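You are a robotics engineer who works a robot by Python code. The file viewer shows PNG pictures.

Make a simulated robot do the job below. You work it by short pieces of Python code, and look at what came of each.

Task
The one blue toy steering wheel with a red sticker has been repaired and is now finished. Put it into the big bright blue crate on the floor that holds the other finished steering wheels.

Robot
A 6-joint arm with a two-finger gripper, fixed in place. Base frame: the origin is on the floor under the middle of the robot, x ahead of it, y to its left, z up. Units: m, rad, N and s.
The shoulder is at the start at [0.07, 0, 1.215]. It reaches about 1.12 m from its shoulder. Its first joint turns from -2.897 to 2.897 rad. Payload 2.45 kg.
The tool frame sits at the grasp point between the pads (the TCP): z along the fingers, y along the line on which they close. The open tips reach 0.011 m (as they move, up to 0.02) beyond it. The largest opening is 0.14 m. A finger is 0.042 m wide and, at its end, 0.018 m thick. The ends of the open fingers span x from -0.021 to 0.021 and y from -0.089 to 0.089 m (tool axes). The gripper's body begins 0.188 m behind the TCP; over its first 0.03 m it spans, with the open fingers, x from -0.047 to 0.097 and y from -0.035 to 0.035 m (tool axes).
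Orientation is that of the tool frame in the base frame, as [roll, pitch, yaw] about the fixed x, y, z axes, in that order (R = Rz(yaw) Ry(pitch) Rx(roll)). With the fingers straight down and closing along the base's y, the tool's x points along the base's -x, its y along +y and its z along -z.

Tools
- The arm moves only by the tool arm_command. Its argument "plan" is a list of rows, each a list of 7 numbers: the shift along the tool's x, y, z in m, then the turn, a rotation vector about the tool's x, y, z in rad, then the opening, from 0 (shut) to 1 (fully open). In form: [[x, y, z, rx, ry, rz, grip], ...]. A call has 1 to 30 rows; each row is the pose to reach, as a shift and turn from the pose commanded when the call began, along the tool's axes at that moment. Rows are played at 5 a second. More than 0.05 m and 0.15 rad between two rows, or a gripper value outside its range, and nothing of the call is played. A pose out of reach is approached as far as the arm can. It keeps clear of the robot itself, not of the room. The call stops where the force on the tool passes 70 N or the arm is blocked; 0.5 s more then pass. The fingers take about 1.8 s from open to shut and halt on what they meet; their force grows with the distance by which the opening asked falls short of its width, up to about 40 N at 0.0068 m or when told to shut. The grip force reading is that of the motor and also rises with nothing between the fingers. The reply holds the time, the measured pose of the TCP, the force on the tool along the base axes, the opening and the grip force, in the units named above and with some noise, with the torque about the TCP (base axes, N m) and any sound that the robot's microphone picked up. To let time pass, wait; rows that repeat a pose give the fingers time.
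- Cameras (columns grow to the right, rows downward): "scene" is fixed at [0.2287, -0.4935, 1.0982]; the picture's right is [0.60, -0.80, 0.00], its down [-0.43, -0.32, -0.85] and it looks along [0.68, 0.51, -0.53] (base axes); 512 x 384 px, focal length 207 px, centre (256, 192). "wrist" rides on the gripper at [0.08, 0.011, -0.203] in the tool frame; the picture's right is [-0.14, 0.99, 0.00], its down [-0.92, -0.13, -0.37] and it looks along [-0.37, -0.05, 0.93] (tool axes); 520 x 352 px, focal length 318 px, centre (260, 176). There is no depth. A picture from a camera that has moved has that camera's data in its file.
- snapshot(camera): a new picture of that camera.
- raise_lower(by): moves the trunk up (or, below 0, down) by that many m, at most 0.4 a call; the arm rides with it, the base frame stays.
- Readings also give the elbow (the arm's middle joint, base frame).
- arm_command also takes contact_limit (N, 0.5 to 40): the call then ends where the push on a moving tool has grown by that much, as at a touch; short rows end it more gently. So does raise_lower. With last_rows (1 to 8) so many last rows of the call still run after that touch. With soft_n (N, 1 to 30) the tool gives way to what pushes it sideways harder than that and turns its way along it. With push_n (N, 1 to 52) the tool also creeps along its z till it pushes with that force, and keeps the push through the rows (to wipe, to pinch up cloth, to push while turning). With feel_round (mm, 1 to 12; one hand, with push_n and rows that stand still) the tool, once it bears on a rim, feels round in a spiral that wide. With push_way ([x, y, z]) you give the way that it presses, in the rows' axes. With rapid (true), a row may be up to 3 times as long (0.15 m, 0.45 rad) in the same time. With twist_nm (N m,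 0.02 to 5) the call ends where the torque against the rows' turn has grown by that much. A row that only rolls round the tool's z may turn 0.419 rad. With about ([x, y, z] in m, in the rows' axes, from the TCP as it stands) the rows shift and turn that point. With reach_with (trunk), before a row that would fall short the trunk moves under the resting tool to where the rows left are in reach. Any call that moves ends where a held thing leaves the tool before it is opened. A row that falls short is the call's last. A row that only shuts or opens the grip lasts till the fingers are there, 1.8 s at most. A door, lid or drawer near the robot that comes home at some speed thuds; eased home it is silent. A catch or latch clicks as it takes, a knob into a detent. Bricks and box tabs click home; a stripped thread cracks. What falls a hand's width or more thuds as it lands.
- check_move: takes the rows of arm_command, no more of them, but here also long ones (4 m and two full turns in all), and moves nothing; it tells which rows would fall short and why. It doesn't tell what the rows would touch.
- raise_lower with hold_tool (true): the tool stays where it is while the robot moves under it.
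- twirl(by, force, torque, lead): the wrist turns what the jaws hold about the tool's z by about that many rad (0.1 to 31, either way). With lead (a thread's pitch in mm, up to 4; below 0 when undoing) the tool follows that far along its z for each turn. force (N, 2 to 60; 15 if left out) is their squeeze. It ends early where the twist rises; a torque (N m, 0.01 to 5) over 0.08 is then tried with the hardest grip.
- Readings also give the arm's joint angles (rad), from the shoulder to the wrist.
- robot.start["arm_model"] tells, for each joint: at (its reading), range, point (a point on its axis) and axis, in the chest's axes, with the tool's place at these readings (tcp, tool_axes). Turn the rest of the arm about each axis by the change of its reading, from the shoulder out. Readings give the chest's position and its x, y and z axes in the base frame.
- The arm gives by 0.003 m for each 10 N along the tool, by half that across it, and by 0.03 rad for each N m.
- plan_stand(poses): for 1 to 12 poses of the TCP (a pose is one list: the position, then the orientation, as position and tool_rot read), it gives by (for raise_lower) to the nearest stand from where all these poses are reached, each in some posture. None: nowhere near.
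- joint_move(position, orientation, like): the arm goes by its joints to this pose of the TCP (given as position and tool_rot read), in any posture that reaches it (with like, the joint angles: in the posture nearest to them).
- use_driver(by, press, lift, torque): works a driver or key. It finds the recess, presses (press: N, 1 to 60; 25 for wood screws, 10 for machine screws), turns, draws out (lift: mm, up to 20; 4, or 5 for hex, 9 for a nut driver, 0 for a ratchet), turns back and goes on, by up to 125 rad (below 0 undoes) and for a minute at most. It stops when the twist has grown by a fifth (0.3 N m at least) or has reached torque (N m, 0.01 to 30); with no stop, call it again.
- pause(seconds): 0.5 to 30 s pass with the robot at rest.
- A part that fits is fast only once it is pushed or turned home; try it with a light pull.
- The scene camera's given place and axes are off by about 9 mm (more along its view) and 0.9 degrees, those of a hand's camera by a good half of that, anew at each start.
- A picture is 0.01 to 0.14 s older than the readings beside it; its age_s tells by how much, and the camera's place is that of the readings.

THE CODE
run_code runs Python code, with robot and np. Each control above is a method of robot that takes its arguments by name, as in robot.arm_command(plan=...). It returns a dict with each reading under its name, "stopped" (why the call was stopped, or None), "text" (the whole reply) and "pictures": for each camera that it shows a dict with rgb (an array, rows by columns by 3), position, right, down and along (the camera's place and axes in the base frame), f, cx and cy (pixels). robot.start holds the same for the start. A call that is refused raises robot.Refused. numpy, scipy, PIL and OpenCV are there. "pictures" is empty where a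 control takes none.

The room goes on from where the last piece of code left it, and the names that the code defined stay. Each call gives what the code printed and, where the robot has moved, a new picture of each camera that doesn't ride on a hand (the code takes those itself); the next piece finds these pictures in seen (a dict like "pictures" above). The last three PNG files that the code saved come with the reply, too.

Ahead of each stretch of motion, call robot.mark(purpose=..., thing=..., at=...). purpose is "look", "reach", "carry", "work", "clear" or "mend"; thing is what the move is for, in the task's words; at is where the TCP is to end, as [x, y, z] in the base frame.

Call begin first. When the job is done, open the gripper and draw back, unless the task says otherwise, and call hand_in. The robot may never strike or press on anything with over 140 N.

Request:
begin()

```text
The code runs in /workdir/runs/start0.
time_s: 0.0
position: [0.478, 0.1548, 0.9489]
tool_rot: [3.14, -0.001, -3.141]
wrist_force: [-1.3, -0.5, 0.0]
wrist_torque: [0.0, 0.01, 0.0]
opening: 0.1398
gripper_force: 0.1
joint angles: [-0.363, 0.421, 0.0, 2.189, 0.0, 0.532, 0.363]
elbow: [0.2641, 0.0746, 1.578]
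trunk travel left (down, up): [-0.025, 0.205]
chest position: [0.0396, 0.0005, 1.2149]
chest axes: [[1.0, -0.0002, 0.0], [0.0002, 1.0, 0.0], [0.0, 0.0, 1.0]]
at 0 s; pictures: scene
```

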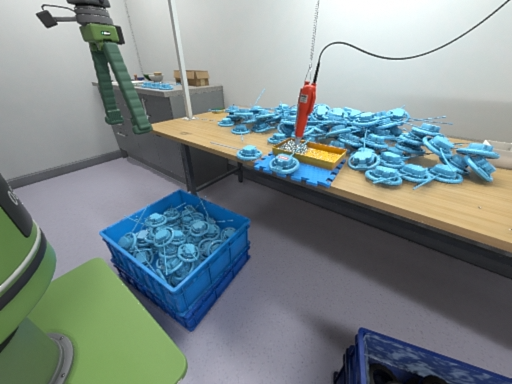

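```python
from PIL import Image
import cv2
print(robot.start.keys())
print(robot.start['arm_model'])
s=robot.snapshot(camera='scene')
p=s['pictures']['scene']
print({k:v for k,v in p.items() if k!='rgb'})
Image.fromarray(p['rgb']).resize((1536,1152),Image.LANCZOS).save('scene.png')
Image.fromarray(p['rgb'][110:210,210:370]).resize((1280,800),Image.LANCZOS).save('scene_zoom.png')
w=robot.snapshot(camera='wrist')['pictures']['wrist']
print({k:v for k,v in w.items() if k!='rgb'})
Image.fromarray(w['rgb']).resize((1040,704),Image.LANCZOS).save('wrist.png')
```

```text
dict_keys(['stopped', 'text', 'time_s', 'position', 'tool_rot', 'wrist_force', 'wrist_torque', 'opening', 'gripper_force', 'joint angles', 'elbow', 'trunk travel left (down, up)', 'chest position', 'chest axes', 'pictures', 'arm_model'])
{'at': [-0.36355, 0.42097, 0.0, 2.18794, 0.0, 0.53267, 0.36355], 'range': [[-2.86234, 2.86234], [-1.46608, 2.05949], [0.0, 0.0], [0.03491, 2.56563], [-2.86234, 2.86234], [-2.00713, 2.00713], [-3.00197, 3.00197]], 'point': [[0.03, 0.0, -0.175], [0.03, 0.0, 0.0], [0.0777, 0.0181, 0.1139], [0.2231, 0.0734, 0.3633], [0.3137, 0.1079, 0.2778], [0.4376, 0.155, 0.0529], [0.4376, 0.155, -0.0171]], 'axis': [[0.0, 0.0, -1.0], [-0.3555, 0.9347, 0.0], [0.0, 0.0, 0.0], [-0.3555, 0.9347, 0.0], [0.4747, 0.1806, -0.8614], [-0.3555, 0.9347, 0.0], [0.0, 0.0, -1.0]], 'slides': [False, False, False, False, False, False, False], 'tcp': [0.4376, 0.1551, -0.2671], 'tool_axes': [[-1.0, 0.0001, 0.0], [0.0001, 1.0, 0.0], [0.0, 0.0, -1.0]]}
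{'position': array([ 0.2287, -0.4935,  1.0982]), 'right': array([ 0.602 , -0.7985,  0.    ]), 'down': array([-0.4263, -0.3214, -0.8456]), 'along': array([ 0.6752,  0.5091, -0.5339]), 'f': 207.3, 'cx': 256.0, 'cy': 192.0, 'age_s': 0.108}
{'position': array([0.3967, 0.1654, 1.1518]), 'right': array([0.1384, 0.9904, 0.0013]), 'down': array([ 0.9207, -0.1291,  0.3683]), 'along': array([ 0.365 , -0.0497, -0.9297]), 'f': 317.7, 'cx': 260.0, 'cy': 176.0, 'age_s': 0.101}
at 0 s; pictures: scene.png, scene_zoom.png, wrist.png
```

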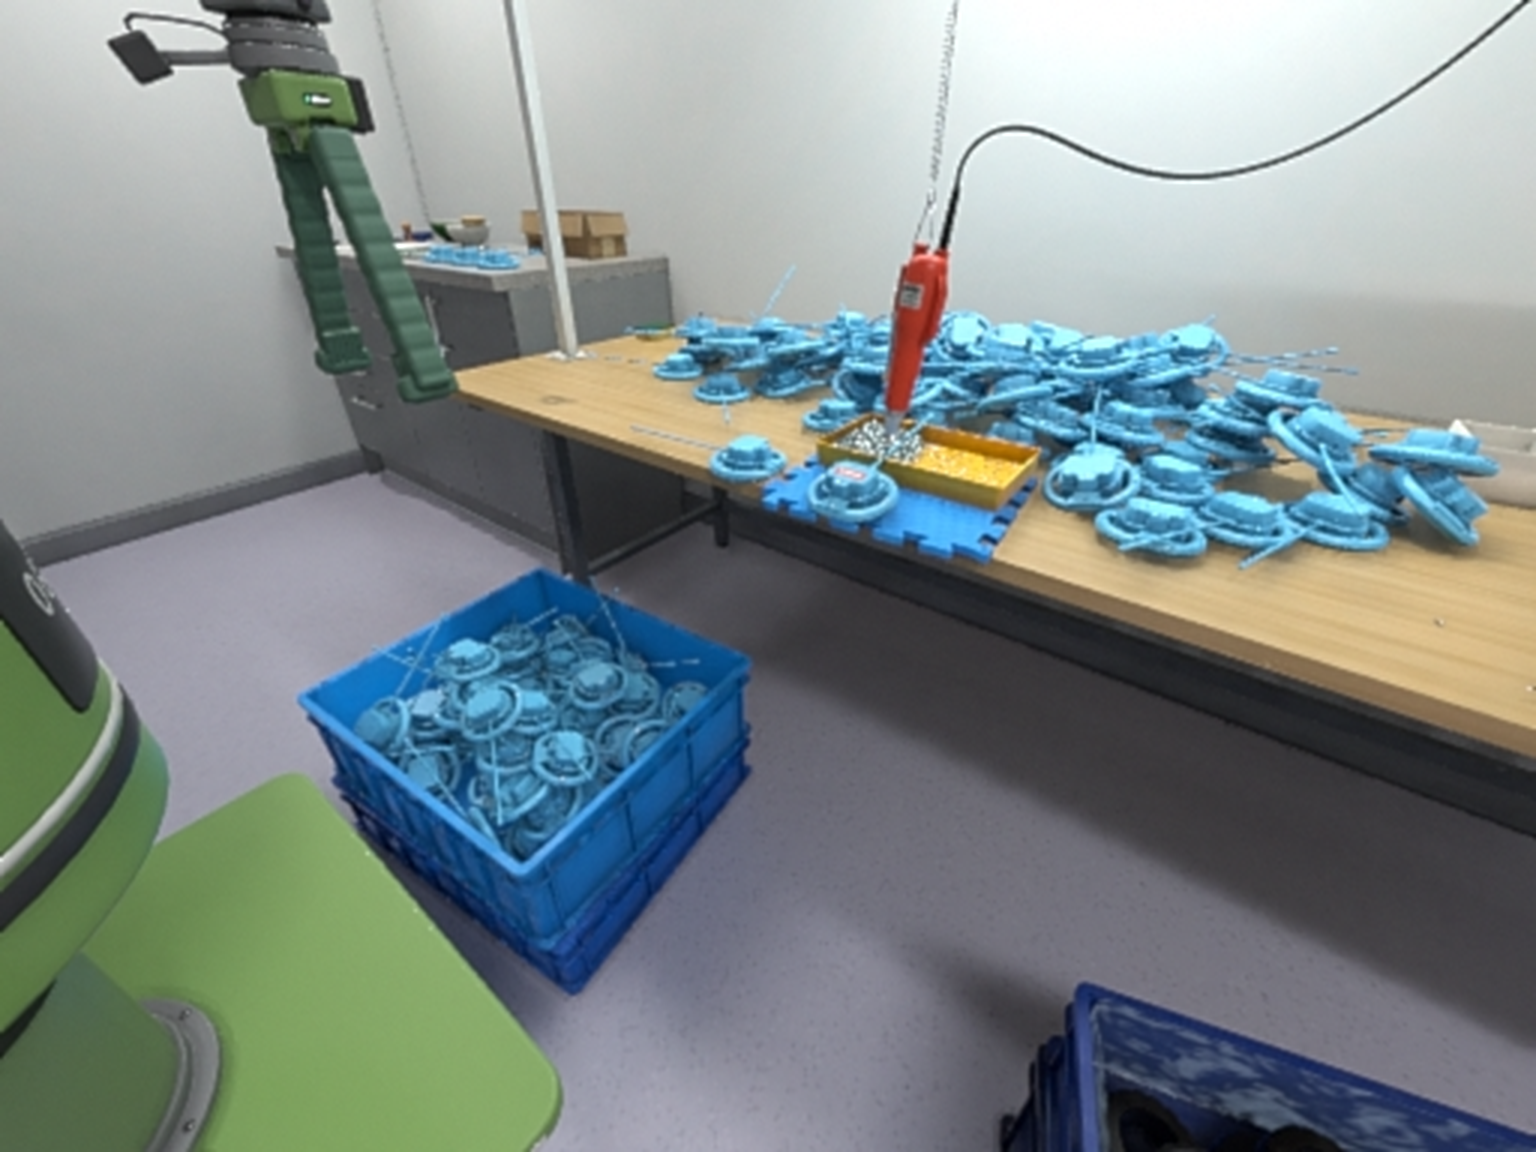

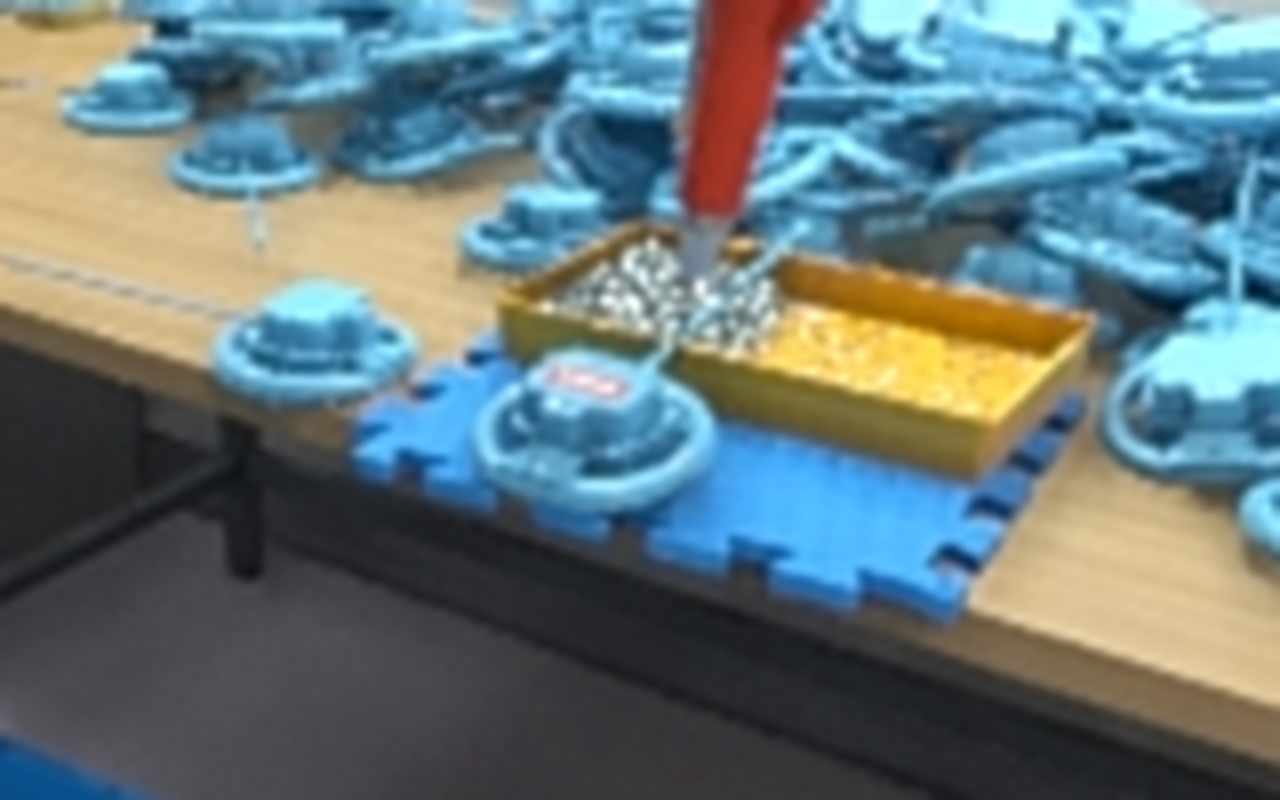

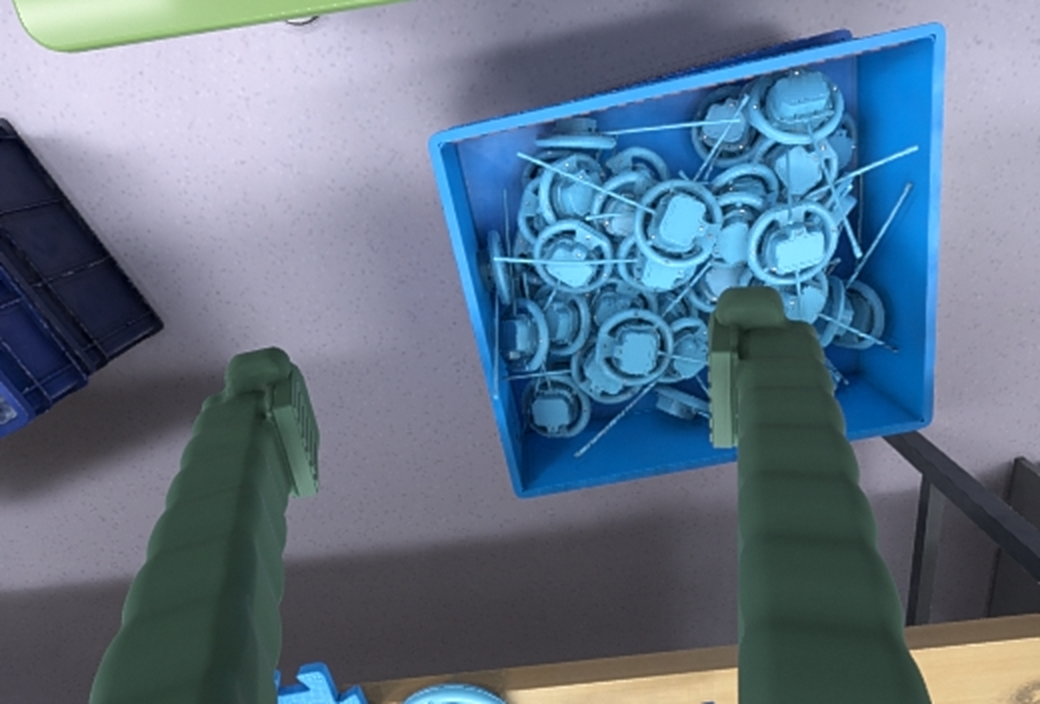

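```python
from scipy.spatial.transform import Rotation as Rot
def ray(p,u,v):
    d=p['along']+p['right']*(u-p['cx'])/p['f']+p['down']*(v-p['cy'])/p['f']
    return np.array(p['position']),d/np.linalg.norm(d)
def onz(p,u,v,z):
    o,d=ray(p,u,v); return o+d*(z-o[2])/d[2]
def tri(*rs):
    A=np.zeros((3,3));b=np.zeros(3)
    for o,d in rs:
        M=np.eye(3)-np.outer(d,d);A+=M;b+=M@o
    x=np.linalg.solve(A,b)
    return x,[np.linalg.norm((np.eye(3)-np.outer(d,d))@(x-o)) for o,d in rs]
def proj(p,X):
    d=np.array(X)-p['position']
    z=d@p['along']
    return np.array([p['cx']+p['f']*(d@p['right'])/z,p['cy']+p['f']*(d@p['down'])/z])
np.set_printoptions(precision=4,suppress=True)
S0=p;W0=w
for name,a,b in [('near -y',(520,872),(432,138)),('near +y',(300,697),(943,25)),('far +y',(538,568),(931,423)),('far -y',(751,660),(517,496))]:
    print(name,tri(ray(S0,a[0]/3,a[1]/3),ray(W0,b[0]/2,b[1]/2)))
# mat corner
print('mat',tri(ray(S0,210+355/8,110+430/8),ray(W0,325/2,664/2)))
for z in (0.72,0.75,0.78,0.8):
    print(z,'sticker',onz(S0,210+585/8,110+380/8,z+0.05),'ring',onz(S0,210+595/8,110+440/8,z+0.02),'edge',onz(S0,460/3,372/3,z),onz(S0,1535/3,730/3,z),onz(W0,1039/2,632/2,z),onz(W0,520/2,690/2,z))
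Image.fromarray(W0['rgb'][300:352,120:280]).resize((1280,416),Image.LANCZOS).save('wz.png')
Image.fromarray(W0['rgb'][10:250,210:480]).resize((1350,1200),Image.LANCZOS).save('wz2.png')
```

```text
near -y (array([0.4211, 0.0552, 0.3356]), [np.float64(0.003351363602608325), np.float64(0.0033513636026083217)])
near +y (array([0.3836, 0.6653, 0.3253]), [np.float64(0.0008349236486192763), np.float64(0.000834923648619194)])
far +y (array([0.9101, 0.7015, 0.3262]), [np.float64(0.004365167853243793), np.float64(0.0043651678532439925)])
far -y (array([0.9478, 0.0855, 0.3296]), [np.float64(0.0047473360229216026), np.float64(0.004747336022921804)])
mat (array([ 0.8009, -0.0519,  0.7655]), [np.float64(0.0034891651674020837), np.float64(0.0034891651674022416)])
0.72 sticker [ 0.9173 -0.1111  0.77  ] ring [ 0.916  -0.1202  0.74  ] edge [0.9908 0.9956 0.72  ] [ 0.8963 -0.776   0.72  ] [0.8947 0.5612 0.72  ] [0.8997 0.0957 0.72  ]
0.75 sticker [ 0.8544 -0.146   0.8   ] ring [ 0.8585 -0.1514  0.77  ] edge [0.9303 0.8775 0.75  ] [ 0.8434 -0.7536  0.75  ] [0.8601 0.5337 0.75  ] [0.8647 0.1006 0.75  ]
0.78 sticker [ 0.7914 -0.181   0.83  ] ring [ 0.8009 -0.1827  0.8   ] edge [0.8699 0.7593 0.78  ] [ 0.7904 -0.7312  0.78  ] [0.8255 0.5062 0.78  ] [0.8298 0.1054 0.78  ]
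0.8 sticker [ 0.7495 -0.2043  0.85  ] ring [ 0.7625 -0.2035  0.82  ] edge [0.8296 0.6806 0.8   ] [ 0.7551 -0.7163  0.8   ] [0.8024 0.4878 0.8   ] [0.8065 0.1086 0.8   ]
at 0 s; pictures: wz.png, wz2.png
```

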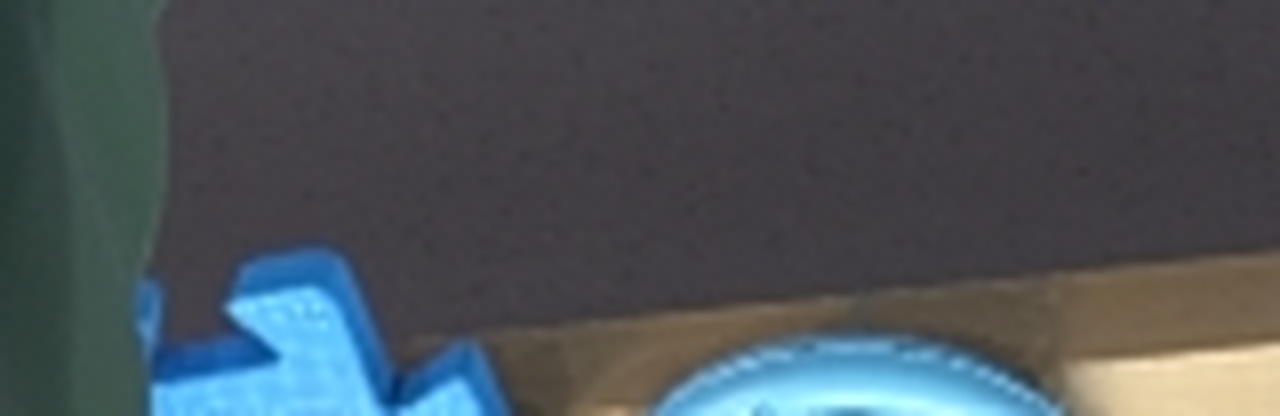

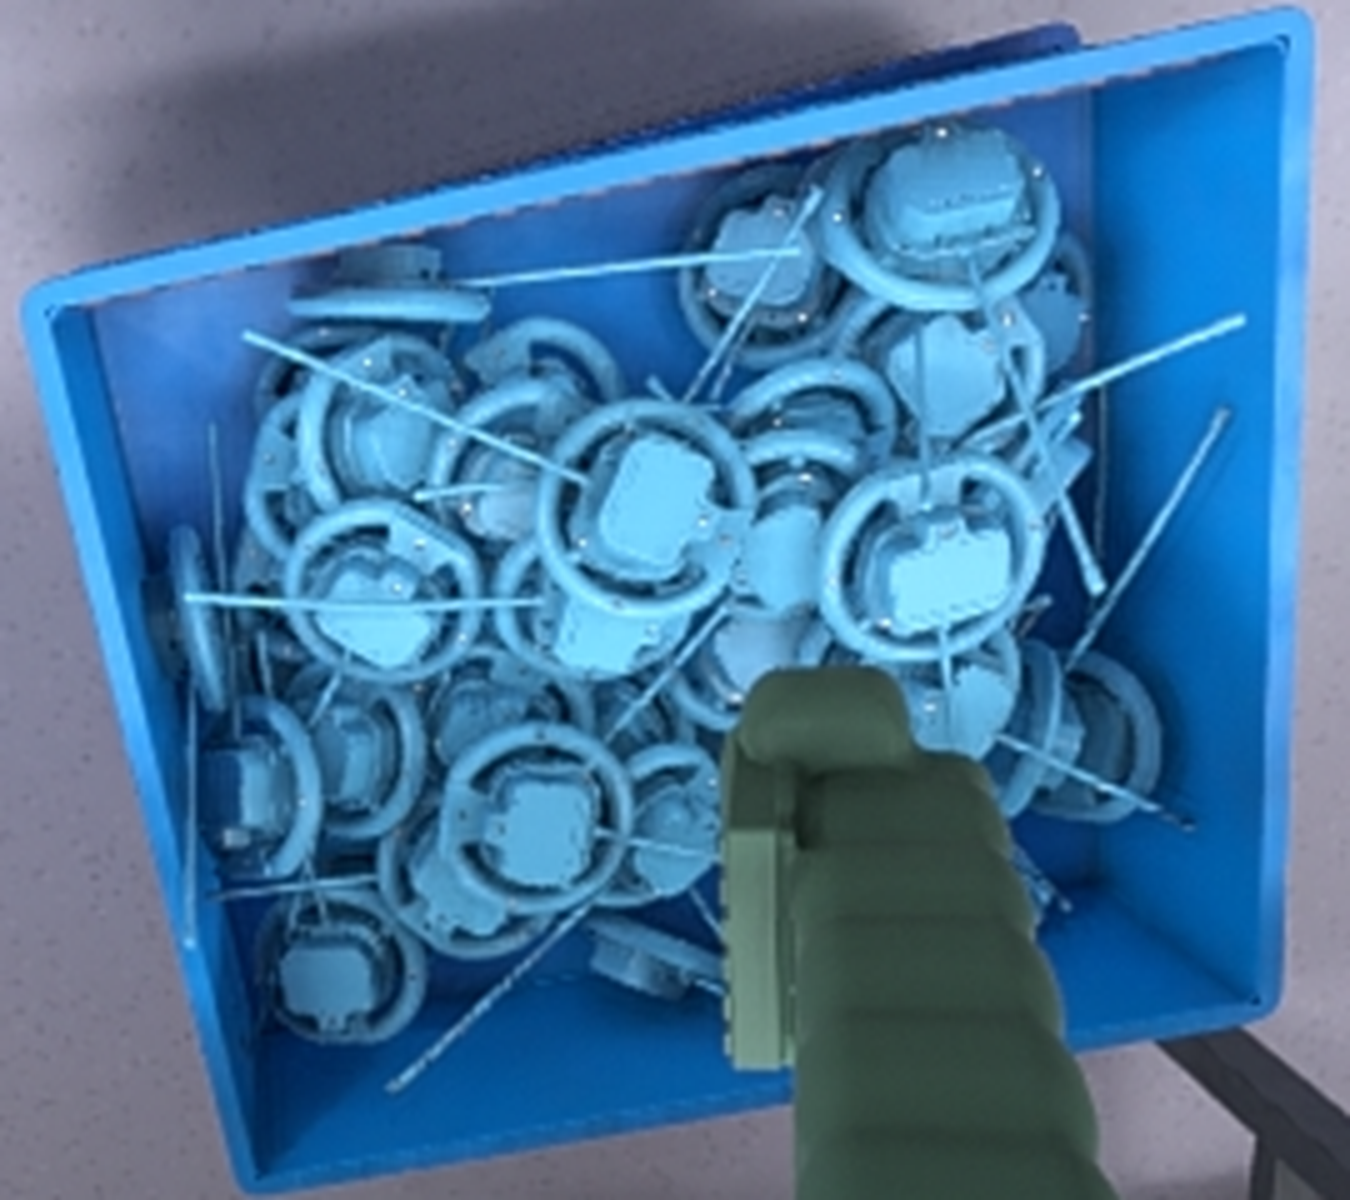

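```python
def Z(u,v): return (210+u/8,110+v/8)
a=onz(S0,*Z(548,372),0.805);b=onz(S0,*Z(628,388),0.805);print(a,b,np.degrees(np.arctan2(*(a-b)[1::-1])))
for uv in [(473,440),(716,435),(600,512),(600,365)]: print(onz(S0,*Z(*uv),0.778))
print('tray',[onz(S0,*Z(*uv),0.762) for uv in [(510,360),(975,478)]],[onz(S0,*Z(*uv),0.795) for uv in [(500,298),(985,425),(1090,318),(650,225)]])
for z in (0.8,0.82,0.85,0.88): print(z,'rodtip',onz(S0,*Z(805,228),z),'driver tip',onz(S0,*Z(700,275),z))
Rd=Rot.from_euler('xyz',[np.pi,0,np.pi]).as_matrix()
def eul(R): return list(Rot.from_matrix(R).as_euler('xyz'))
for P in [(0.85,-0.155,0.78),(0.85,-0.155,0.9),(0.55,0.25,0.3),(0.52,0.2,0.25),(0.55,0.2,0.22)]:
    print(P,robot.plan_stand(poses=[list(P)+eul(Rd)])['text'])
```

```text
[ 0.8417 -0.1337  0.805 ] [ 0.8476 -0.1718  0.805 ] 98.66595456671803
[ 0.8096 -0.1154  0.778 ]
[ 0.8812 -0.2013  0.778 ]
[ 0.7825 -0.1978  0.778 ]
[ 0.9216 -0.1166  0.778 ]
tray [array([ 0.9335, -0.0562,  0.762 ]), array([ 0.9428, -0.3028,  0.762 ])] [array([ 0.9321, -0.0492,  0.795 ]), array([ 0.9271, -0.3064,  0.795 ]), array([ 1.0876, -0.3032,  0.795 ]), array([ 1.0861, -0.0526,  0.795 ])]
0.8 rodtip [ 1.1203 -0.133   0.8   ] driver tip [ 1.0133 -0.122   0.8   ]
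0.82 rodtip [ 1.0605 -0.1572  0.82  ] driver tip [ 0.9607 -0.1469  0.82  ]
0.85 rodtip [ 0.9708 -0.1934  0.85  ] driver tip [ 0.8818 -0.1843  0.85  ]
0.88 rodtip [ 0.8811 -0.2297  0.88  ] driver tip [ 0.8028 -0.2217  0.88  ]
(0.85, -0.155, 0.78) by: None
(0.85, -0.155, 0.9) by: None
(0.55, 0.25, 0.3) by: None
(0.52, 0.2, 0.25) by: None
(0.55, 0.2, 0.22) by: None
at 0 s; pictures: scene
```

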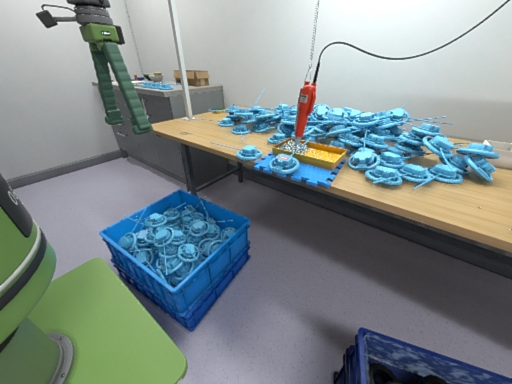

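```python
def Rtool(lean,head=0.0,spin=0.0):
    # fingers lean outward by 'lean' toward heading 'head'; spin about own z
    return (Rot.from_euler('z',head)*Rot.from_euler('y',-lean)).as_matrix()@Rd@Rot.from_euler('z',spin).as_matrix()
print(Rtool(0.3))
for P,h in [((0.85,-0.155,0.785),0.0),((0.85,-0.155,0.9),0),((0.55,0.25,0.3),0.48),((0.52,0.2,0.25),0.42),((0.55,0.2,0.22),0.4),((0.6,0.3,0.3),0.5),((0.52,0.2,0.3),0.42)]:
    print(P,[(l,robot.plan_stand(poses=[list(P)+eul(Rtool(np.radians(l),h))])['text']) for l in (0,5,10,15,20,25,30)])
```

```text
[[-0.9553  0.      0.2955]
 [ 0.      1.      0.    ]
 [-0.2955  0.     -0.9553]]
(0.85, -0.155, 0.785) [(0, 'by: None'), (5, 'by: None'), (10, 'by: 0.0'), (15, 'by: 0.0'), (20, 'by: 0.0'), (25, 'by: 0.0'), (30, 'by: 0.0')]
(0.85, -0.155, 0.9) [(0, 'by: None'), (5, 'by: None'), (10, 'by: 0.0'), (15, 'by: 0.0'), (20, 'by: 0.0'), (25, 'by: 0.0'), (30, 'by: 0.0')]
(0.55, 0.25, 0.3) [(0, 'by: None'), (5, 'by: None'), (10, 'by: None'), (15, 'by: None'), (20, 'by: None'), (25, 'by: None'), (30, 'by: None')]
(0.52, 0.2, 0.25) [(0, 'by: None'), (5, 'by: None'), (10, 'by: None'), (15, 'by: None'), (20, 'by: None'), (25, 'by: None'), (30, 'by: None')]
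(0.55, 0.2, 0.22) [(0, 'by: None'), (5, 'by: None'), (10, 'by: None'), (15, 'by: None'), (20, 'by: None'), (25, 'by: None'), (30, 'by: None')]
(0.6, 0.3, 0.3) [(0, 'by: None'), (5, 'by: None'), (10, 'by: None'), (15, 'by: None'), (20, 'by: None'), (25, 'by: None'), (30, 'by: None')]
(0.52, 0.2, 0.3) [(0, 'by: None'), (5, 'by: 0.0'), (10, 'by: 0.0'), (15, 'by: 0.0'), (20, 'by: 0.0'), (25, 'by: None'), (30, 'by: None')]
at 0 s; pictures: scene
```

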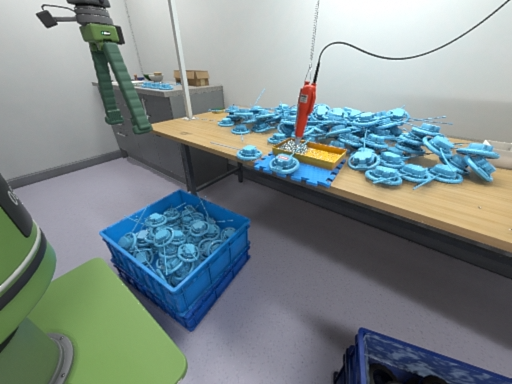

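```python
for name,a,b in [('A',(563,748),(570,265)),('B',(487,698),(680,220)),('C',(465,652),(797,250)),('D',(600,678),(637,350)),('E',(378,722),(800,95)),('F',(686,698),(551,408)),('G',(428,768),(578,190))]:
    print(name,tri(ray(S0,a[0]/3,a[1]/3),ray(W0,b[0]/2,b[1]/2)))
am=robot.start['arm_model']
chest0=np.array(robot.start['chest position'])
def fk(q,chest=chest0,pts=False):
    T=np.eye(4);out=[]
    for i in range(7):
        ax=np.array(am['axis'][i],float);pt=np.array(am['point'][i],float)
        out.append(T[:3,:3]@pt+T[:3,3]+chest)
        if np.linalg.norm(ax)<0.5: continue
        R=Rot.from_rotvec(ax/np.linalg.norm(ax)*(q[i]-am['at'][i])).as_matrix()
        M=np.eye(4);M[:3,:3]=R;M[:3,3]=pt-R@pt
        T=T@M
    P=T[:3,:3]@np.array(am['tcp'])+T[:3,3]+chest
    R=T[:3,:3]@np.array(am['tool_axes']).T
    return (P,R,out) if pts else (P,R)
from scipy.optimize import least_squares
lo=np.array([r[0] for r in am['range']]);hi=np.array([r[1] for r in am['range']]);lo[2]=-1e-6;hi[2]=1e-6
def ik(P,R,q0=None,chest=chest0):
    q0=np.array(am['at']) if q0 is None else np.clip(np.array(q0),lo+1e-9,hi-1e-9)
    def f(q):
        p,r=fk(q,chest);return np.r_[p-P,0.3*Rot.from_matrix(r@R.T).as_rotvec()]
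    s=least_squares(f,q0,bounds=(lo,hi));return s.x,np.linalg.norm(s.fun)
for l in (10,15,20): print(l,ik(np.array([0.85,-0.155,0.79]),Rtool(np.radians(l))))
for r in (0.45,0.5,0.55,0.6,0.65):
    row=[]
    for l in (0,5,10,15,20,25):
        h=0.45;zb=None
        for z in np.arange(0.2,0.42,0.01):
            q,e=ik(np.array([0.07+r*np.cos(h),r*np.sin(h),z]),Rtool(np.radians(l),h),q0=[-0.45,1.9,0,0.8,0,0.1,0])
            if e<0.001: zb=round(z,2);break
        row.append(zb)
    print(r,row)
Image.fromarray(S0['rgb'][180:340,90:260]).resize((1360,1280),Image.LANCZOS).save('sz.png')
```

```text
A (array([0.6038, 0.2064, 0.3117]), [np.float64(0.007082821684965189), np.float64(0.007082821684965101)])
B (array([0.5583, 0.3402, 0.3752]), [np.float64(0.0005608804312234821), np.float64(0.0005608804312234193)])
C (array([0.6098, 0.4837, 0.3731]), [np.float64(0.0055747678754927785), np.float64(0.00557476787549297)])
D (array([0.7423, 0.2846, 0.3196]), [np.float64(0.000997714183518482), np.float64(0.0009977141835184377)])
E (array([0.4391, 0.5058, 0.3151]), [np.float64(0.0008762759502214175), np.float64(0.0008762759502215313)])
F (array([0.8342, 0.1539, 0.277 ]), [np.float64(0.0037540940557836376), np.float64(0.003754094055783723)])
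G (array([0.4545, 0.2228, 0.4257]), [np.float64(0.04355713759716591), np.float64(0.043557137597165896)])
10 (array([ 0.2113,  1.2664,  0.    ,  0.9415,  0.0527,  0.7637, -0.2464]), np.float64(2.6128615261774144e-07))
15 (array([ 0.2193,  1.2045,  0.    ,  1.1001,  0.1024,  0.5836, -0.2977]), np.float64(1.4203243181043817e-07))
20 (array([ 0.2278,  1.1606,  0.    ,  1.2299,  0.1919,  0.4171, -0.3903]), np.float64(1.0303718151247948e-07))
0.45 [np.float64(0.3), np.float64(0.29), np.float64(0.29), np.float64(0.29), np.float64(0.3), np.float64(0.31)]
0.5 [np.float64(0.32), np.float64(0.31), np.float64(0.3), np.float64(0.3), np.float64(0.3), np.float64(0.31)]
0.55 [np.float64(0.34), np.float64(0.33), np.float64(0.32), np.float64(0.31), np.float64(0.31), np.float64(0.32)]
0.6 [np.float64(0.39), np.float64(0.36), np.float64(0.35), np.float64(0.34), np.float64(0.33), np.float64(0.33)]
0.65 [None, None, np.float64(0.39), np.float64(0.37), np.float64(0.36), np.float64(0.36)]
at 0 s; pictures: sz.png
```

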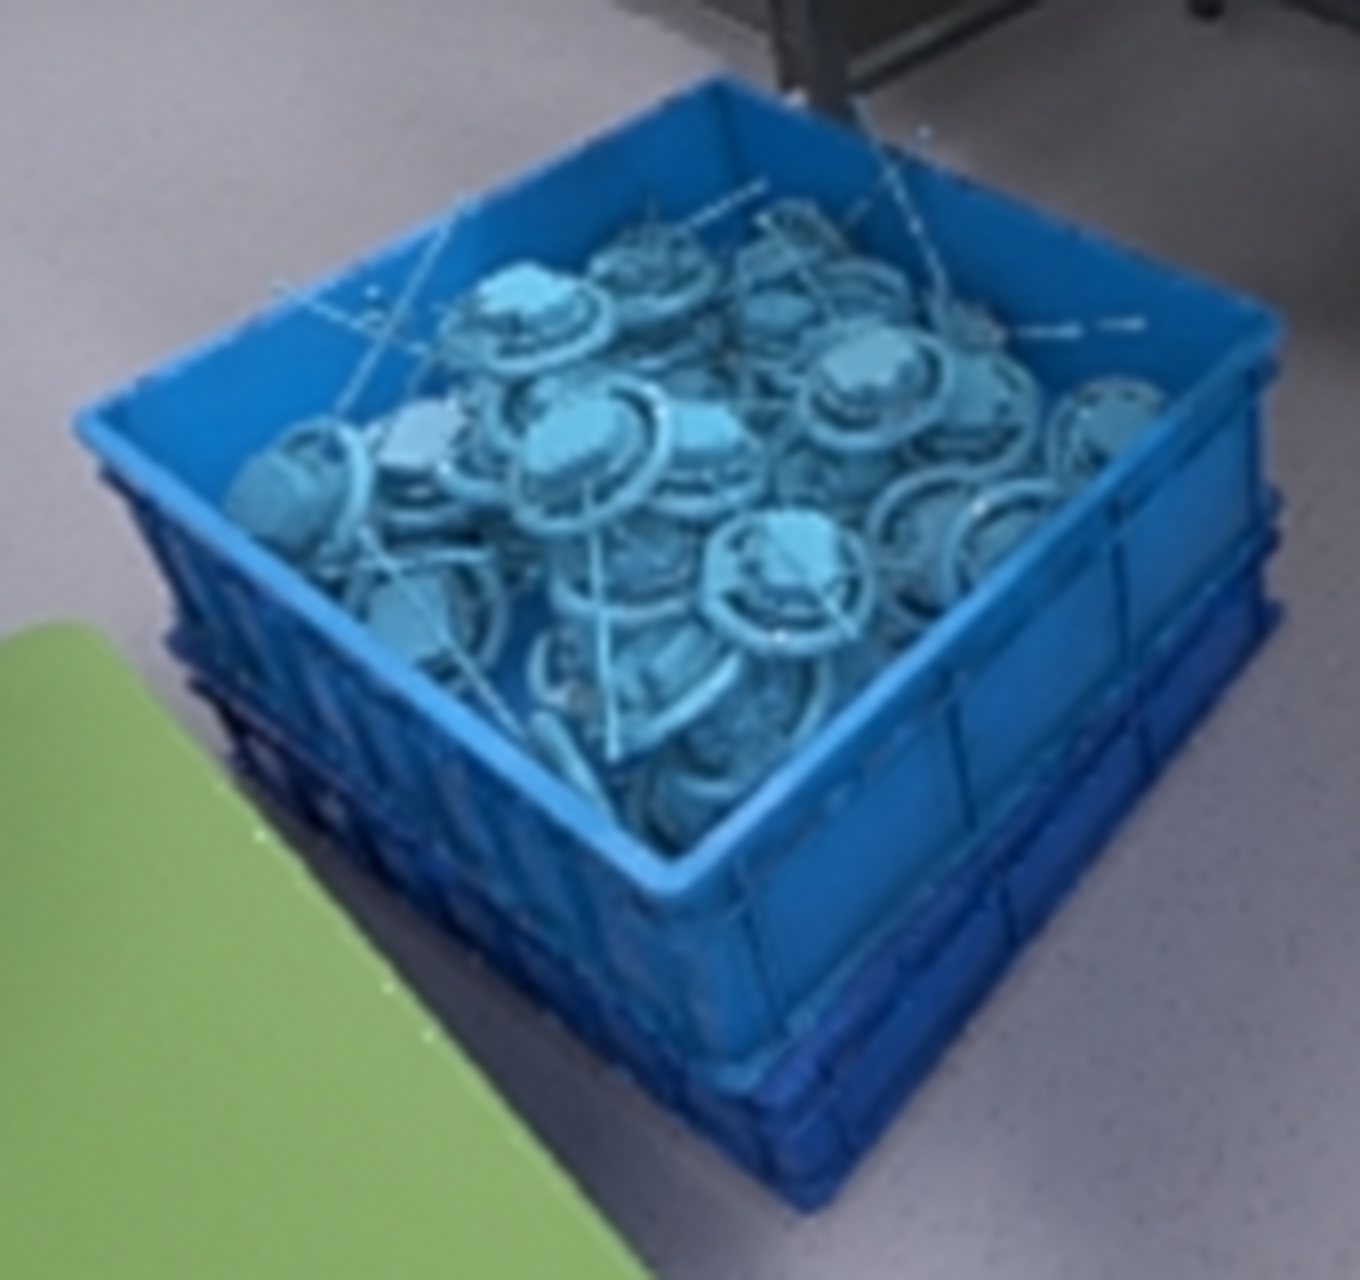

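```python
from scipy.spatial.transform import Slerp
from scipy.interpolate import CubicSpline
st=robot.start
CMD={'P':np.array(st['position']),'R':Rot.from_euler('xyz',st['tool_rot']).as_matrix(),'g':1.0}
def rows_of(poses):
    return [list(map(float,np.r_[CMD['R'].T@(P-CMD['P']),Rot.from_matrix(CMD['R'].T@R).as_rotvec(),g])) for P,R,g in poses]
def path(P1,R1=None,g1=None,via=(),step=0.04,rstep=0.11,n=None):
    R1=CMD['R'] if R1 is None else R1; g1=CMD['g'] if g1 is None else g1
    pts=np.array([CMD['P']]+[np.array(v,float) for v in via]+[np.array(P1,float)])
    d=np.r_[0,np.cumsum(np.linalg.norm(np.diff(pts,axis=0),axis=1)+1e-9)]
    cs=CubicSpline(d/d[-1],pts,bc_type='natural')
    ang=np.linalg.norm(Rot.from_matrix(CMD['R'].T@R1).as_rotvec())
    if n is None: n=int(max(3,np.ceil(1.35*d[-1]/step),np.ceil(1.35*ang/rstep)))
    t=np.linspace(0,1,401);v=np.minimum(1,np.minimum(t,1-t)/0.25+0.02);s=np.cumsum(v);s=(s-s[0])/(s[-1]-s[0])
    ss=np.interp(np.arange(1,n+1)/n,t,s)
    sl=Slerp([0,1],Rot.from_matrix([CMD['R'],R1]))
    return [(cs(x),sl(min(x,1)).as_matrix(),CMD['g']+(g1-CMD['g'])*x) for x in ss]
def play(poses,**kw):
    r=robot.arm_command(plan=rows_of(poses),**kw)
    if r['stopped']:
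        CMD['P']=np.array(r['position']);CMD['R']=Rot.from_euler('xyz',r['tool_rot']).as_matrix();CMD['g']=poses[-1][2]
    else:
        CMD['P'],CMD['R'],CMD['g']=np.array(poses[-1][0]),poses[-1][1],poses[-1][2]
    print(r['text']);print('cmd',CMD['P'],np.array(eul(CMD['R'])))
    return r
def wshot(name='wrist.png',k=2):
    w=robot.snapshot(camera='wrist')['pictures']['wrist']
    Image.fromarray(w['rgb']).resize((520*k,352*k),Image.LANCZOS).save(name);return w
ps=path((0.77,-0.15,0.92),Rtool(np.radians(12),0.0))
print(len(ps),robot.check_move(plan=rows_of(ps))['text'])
robot.mark(purpose='reach',thing='blue toy steering wheel with the red sticker',at=[0.77,-0.15,0.92])
r=play(ps)
W1=wshot(k=3)
```

```text
15 every row is in reach
time_s: 3.5
position: [0.7705, -0.1495, 0.9187]
tool_rot: [-3.139, 0.204, -3.138]
wrist_force: [1.5, -1.1, 0.1]
wrist_torque: [0.01, 0.01, -0.01]
opening: 0.1398
gripper_force: 0.0
joint angles: [0.232, 0.853, 0.0, 1.447, 0.077, 0.644, -0.293]
elbow: [0.4021, -0.0734, 1.4544]
joints allow a turn about the tool's z of: [3.316, -2.618]
trunk travel left (down, up): [-0.025, 0.205]
chest position: [0.0397, 0.0004, 1.2149]
chest axes: [[1.0, 0.0, -0.0001], [0.0, 1.0, 0.0001], [0.0001, -0.0001, 1.0]]
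cmd [ 0.77 -0.15  0.92] [3.1416 0.2094 3.1416]
at 3 s; pictures: scene, wrist.png
```

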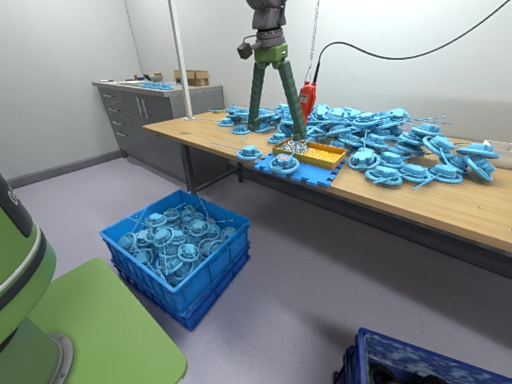

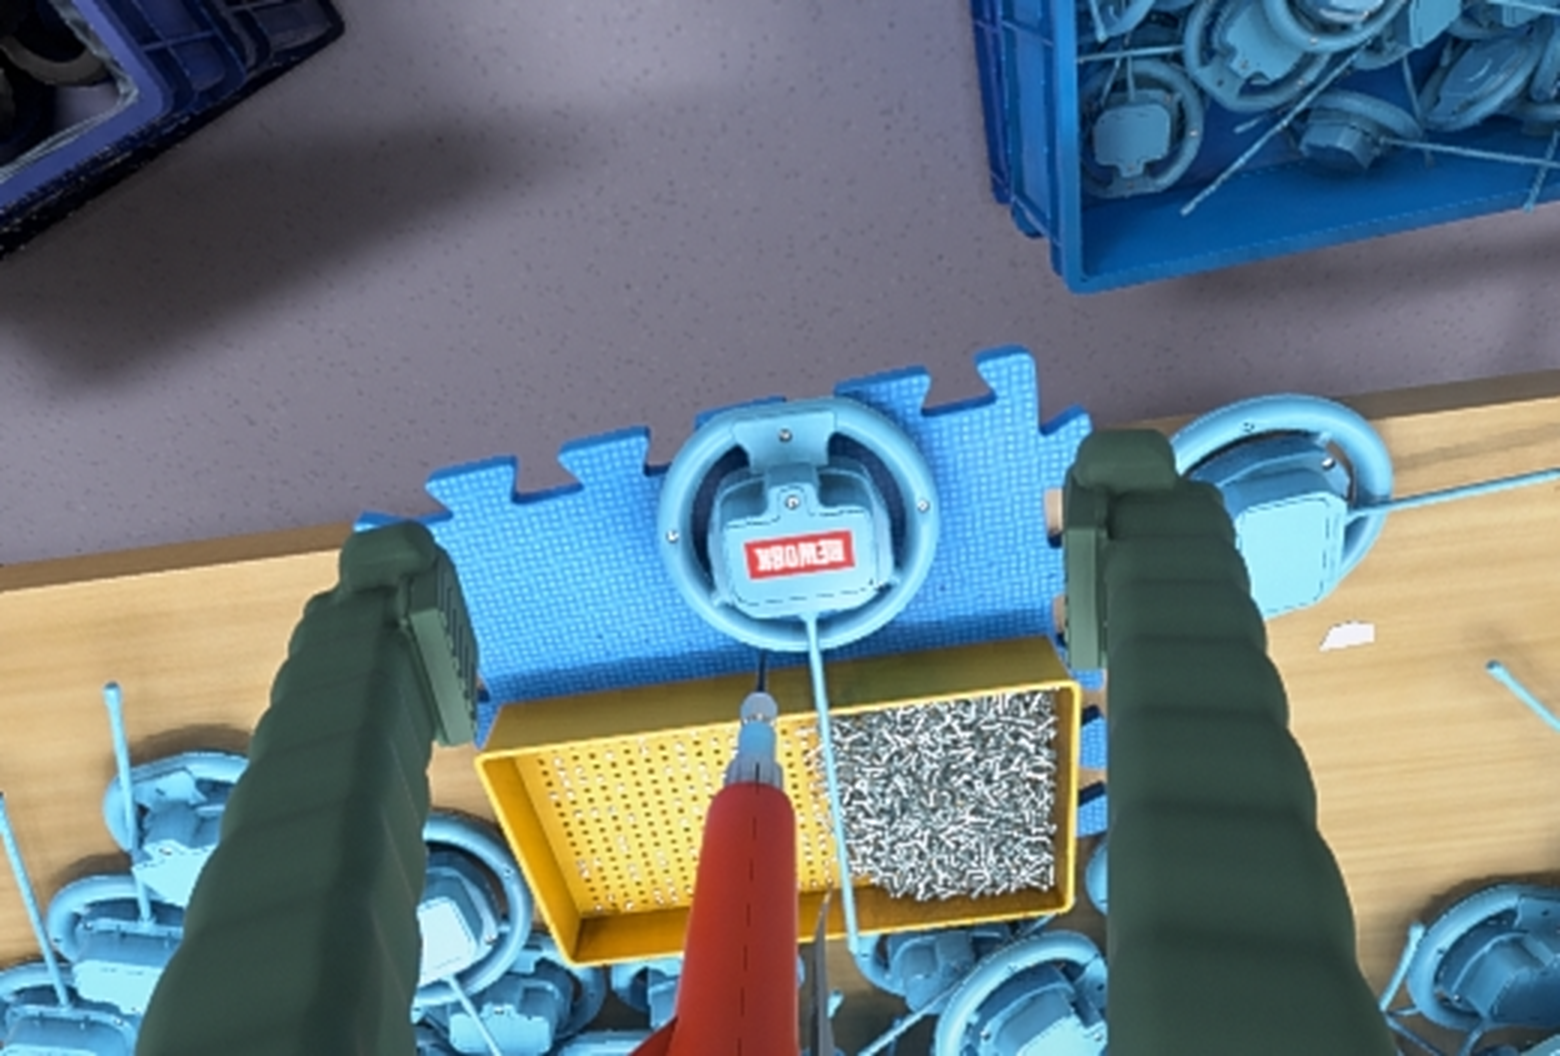

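```python
def Wp(u,v): return (u/3,v/3)
print('sticker',tri(ray(S0,*Z(587,381)),ray(W1,*Wp(800,556))))
print('rod tip',tri(ray(S0,*Z(805,228)),ray(W1,*Wp(853,948))))
print('rod root',tri(ray(S0,*Z(645,375)),ray(W1,*Wp(810,620))))
print('driver red end',tri(ray(S0,*Z(708,215)),ray(W1,*Wp(755,800))))
print('crate corner',tri(ray(S0,751/3,660/3),ray(W1,*Wp(1075,288)),ray(W0,517/2,496/2)))
print('mat corner',tri(ray(W0,120+325/8,300+288/8),ray(W1,*Wp(1025,352))))
print('tray c',tri(ray(S0,*Z(500,298)),ray(W1,*Wp(1075,683))),tri(ray(S0,*Z(985,425)),ray(W1,*Wp(478,758))),tri(ray(S0,*Z(1090,318)),ray(W1,*Wp(573,965))))
# mean of several stills for less grain
ws=[robot.snapshot(camera='wrist')['pictures']['wrist']['rgb'].astype(float) for _ in range(4)]
m=np.mean(ws,0).astype(np.uint8)
Image.fromarray(m[120:250,200:330]).resize((1300,1300),Image.LANCZOS).save('wz.png')
Image.fromarray(S0['rgb'][70:190,250:340]).resize((1080,1440),Image.BICUBIC).save('sz.png')
```

```text
sticker (array([ 0.8577, -0.149 ,  0.8009]), [np.float64(0.00372980221854086), np.float64(0.0037298022185410624)])
rod tip (array([ 1.0857, -0.1506,  0.8161]), [np.float64(0.005211140356695061), np.float64(0.005211140356695053)])
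rod root (array([ 0.9031, -0.1517,  0.7878]), [np.float64(0.0003253620098258781), np.float64(0.000325362009825872)])
driver red end (array([ 0.91  , -0.1748,  0.8706]), [np.float64(0.003918365502946852), np.float64(0.003918365502946571)])
crate corner (array([0.9512, 0.0879, 0.3279]), [np.float64(0.005934934702140986), np.float64(0.004293417167085152), np.float64(0.004699406380734232)])
mat corner (array([ 0.8067, -0.0565,  0.7627]), [np.float64(0.0003496421659764836), np.float64(0.0003496421659766302)])
tray c (array([ 0.9557, -0.0372,  0.7865]), [np.float64(0.002706685771532222), np.float64(0.0027066857715321896)]) (array([ 0.9491, -0.3047,  0.7916]), [np.float64(0.0066370021303662685), np.float64(0.006637002130366037)]) (array([ 1.1078, -0.3019,  0.7938]), [np.float64(0.006180726220655964), np.float64(0.006180726220656031)])
at 3 s; pictures: wz.png, sz.png
```

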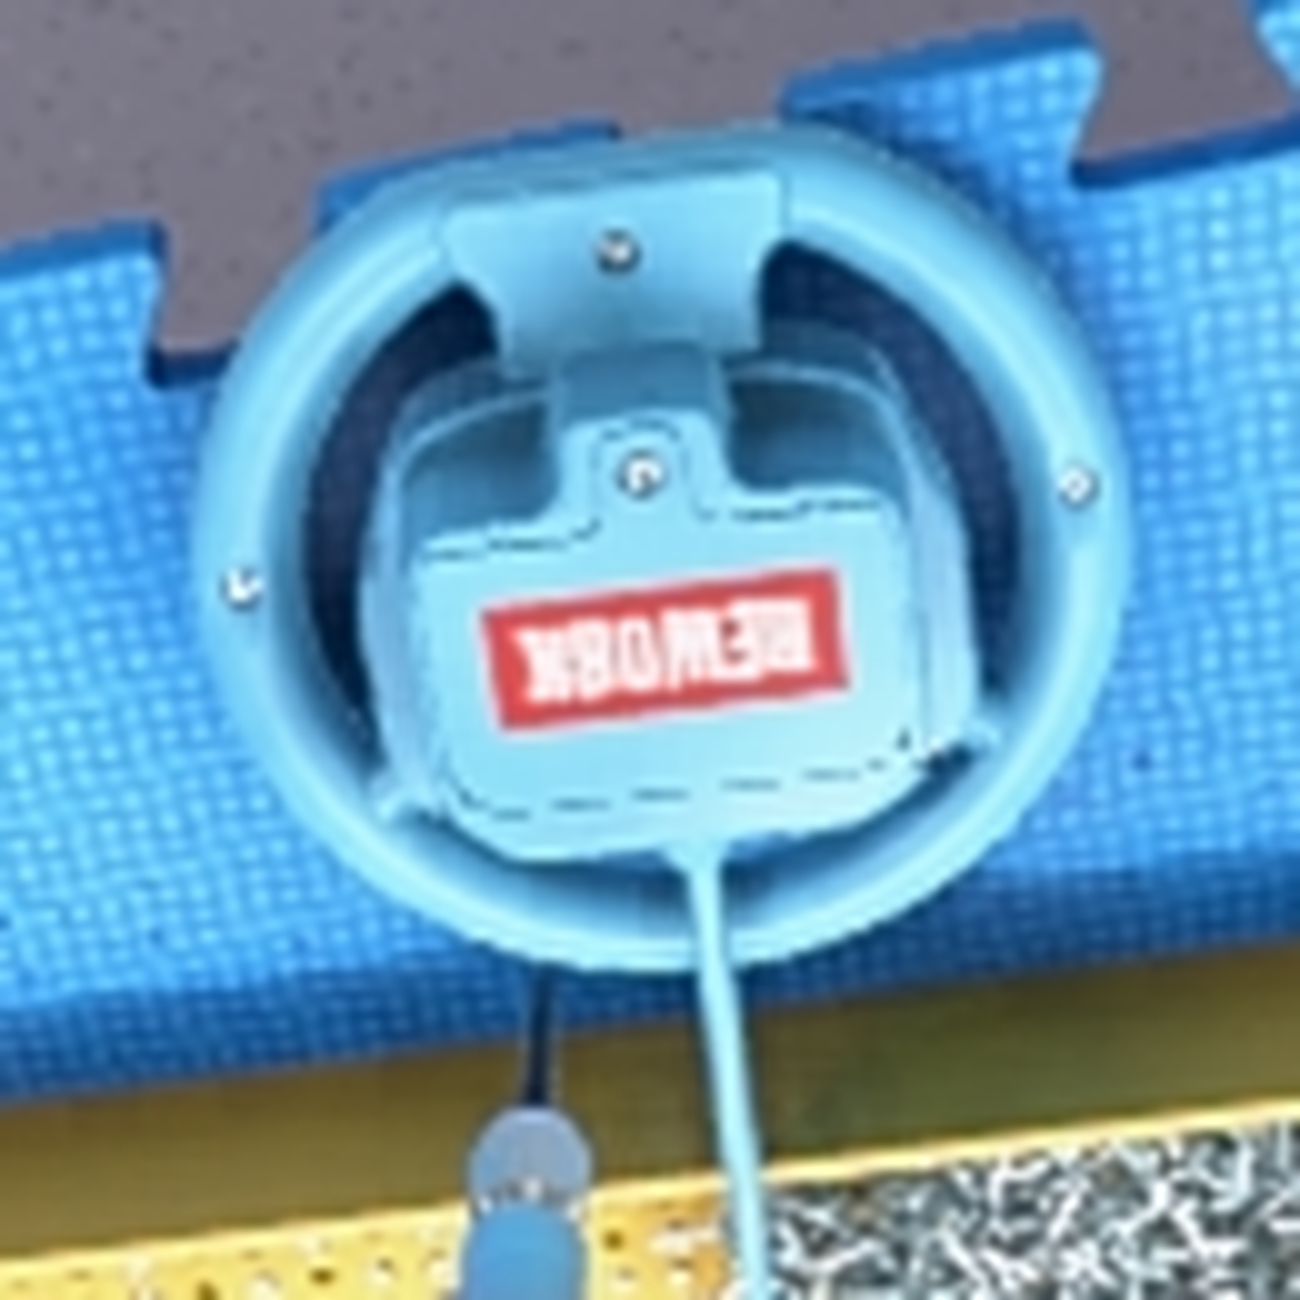

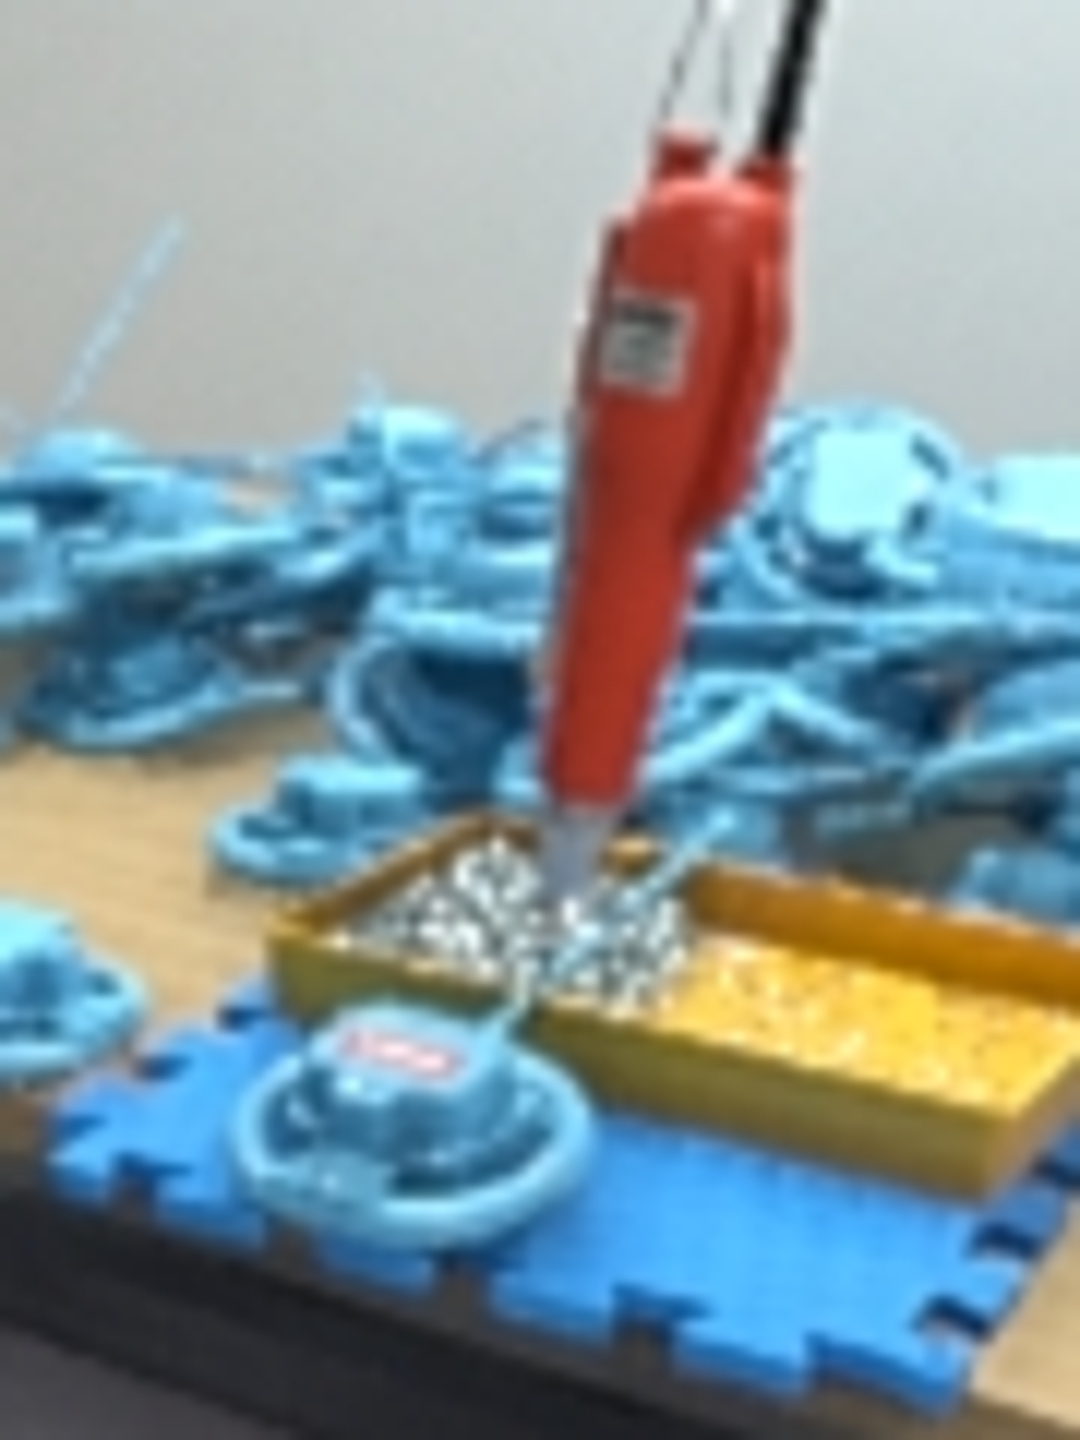

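```python
Image.fromarray(m[120:220,370:490]).resize((1200,1000),Image.LANCZOS).save('a.png')
Image.fromarray(m[240:352,0:200]).resize((1400,784),Image.LANCZOS).save('b.png')
Image.fromarray(m[260:352,290:520]).resize((1610,644),Image.LANCZOS).save('c.png')
def Q(u,v): return (200+u/10,120+v/10)
for n_,uv,z in [('stk1',(482,612),.802),('stk2',(835,568),.802),('stk3',(848,686),.802),('stk4',(503,730),.802),('scrL',(240,587),.778),('scrR',(1077,486),.778),('scrN',(617,250),.778),('scrHub',(640,474),.802),('hubNL',(415,550),.802),('hubNR',(900,490),.802),('hubL',(420,680),.802),('hubR',(925,640),.802),('hubF',(690,805),.802),('ringL',(195,560),.77),('ringR',(1130,520),.77),('ringF',(670,970),.773),('ringN',(620,135),.768)]:
    print(n_,onz(W1,*Q(*uv),z))
for uv in [Q(540,975),Q(535,1110),Wp(755,800),Wp(745,1050)]:
    o,d=ray(W1,*uv);print([o+d*(x-o[0])/d[0] for x in (0.90,0.91,0.92)])
```

```text
stk1 [ 0.8514 -0.1717  0.802 ]
stk2 [ 0.8514 -0.1314  0.802 ]
stk3 [ 0.868  -0.1313  0.802 ]
stk4 [ 0.8682 -0.1718  0.802 ]
scrL [ 0.8594 -0.2028  0.778 ]
scrR [ 0.8601 -0.1007  0.778 ]
scrN [ 0.8203 -0.1514  0.778 ]
scrHub [ 0.8357 -0.1516  0.802 ]
hubNL [ 0.8419 -0.1779  0.802 ]
hubNR [ 0.8421 -0.1232  0.802 ]
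hubL [ 0.8597 -0.1802  0.802 ]
hubR [ 0.8628 -0.122   0.802 ]
hubF [ 0.8824 -0.1515  0.802 ]
ringL [ 0.8598 -0.2091  0.77  ]
ringR [ 0.8712 -0.0934  0.77  ]
ringF [ 0.9324 -0.1585  0.773 ]
ringN [ 0.8108 -0.1495  0.768 ]
[array([ 0.9   , -0.1721,  0.8088]), array([ 0.91  , -0.1734,  0.7971]), array([ 0.92  , -0.1747,  0.7854])]
[array([ 0.9   , -0.1729,  0.8321]), array([ 0.91  , -0.1743,  0.8213]), array([ 0.92  , -0.1756,  0.8105])]
[array([ 0.9   , -0.1753,  0.8835]), array([ 0.91  , -0.1767,  0.8748]), array([ 0.92  , -0.1782,  0.8661])]
[array([ 0.9   , -0.1784,  0.9666]), array([ 0.91  , -0.18  ,  0.9612]), array([ 0.92  , -0.1815,  0.9558])]
at 3 s; pictures: a.png, b.png, c.png
```

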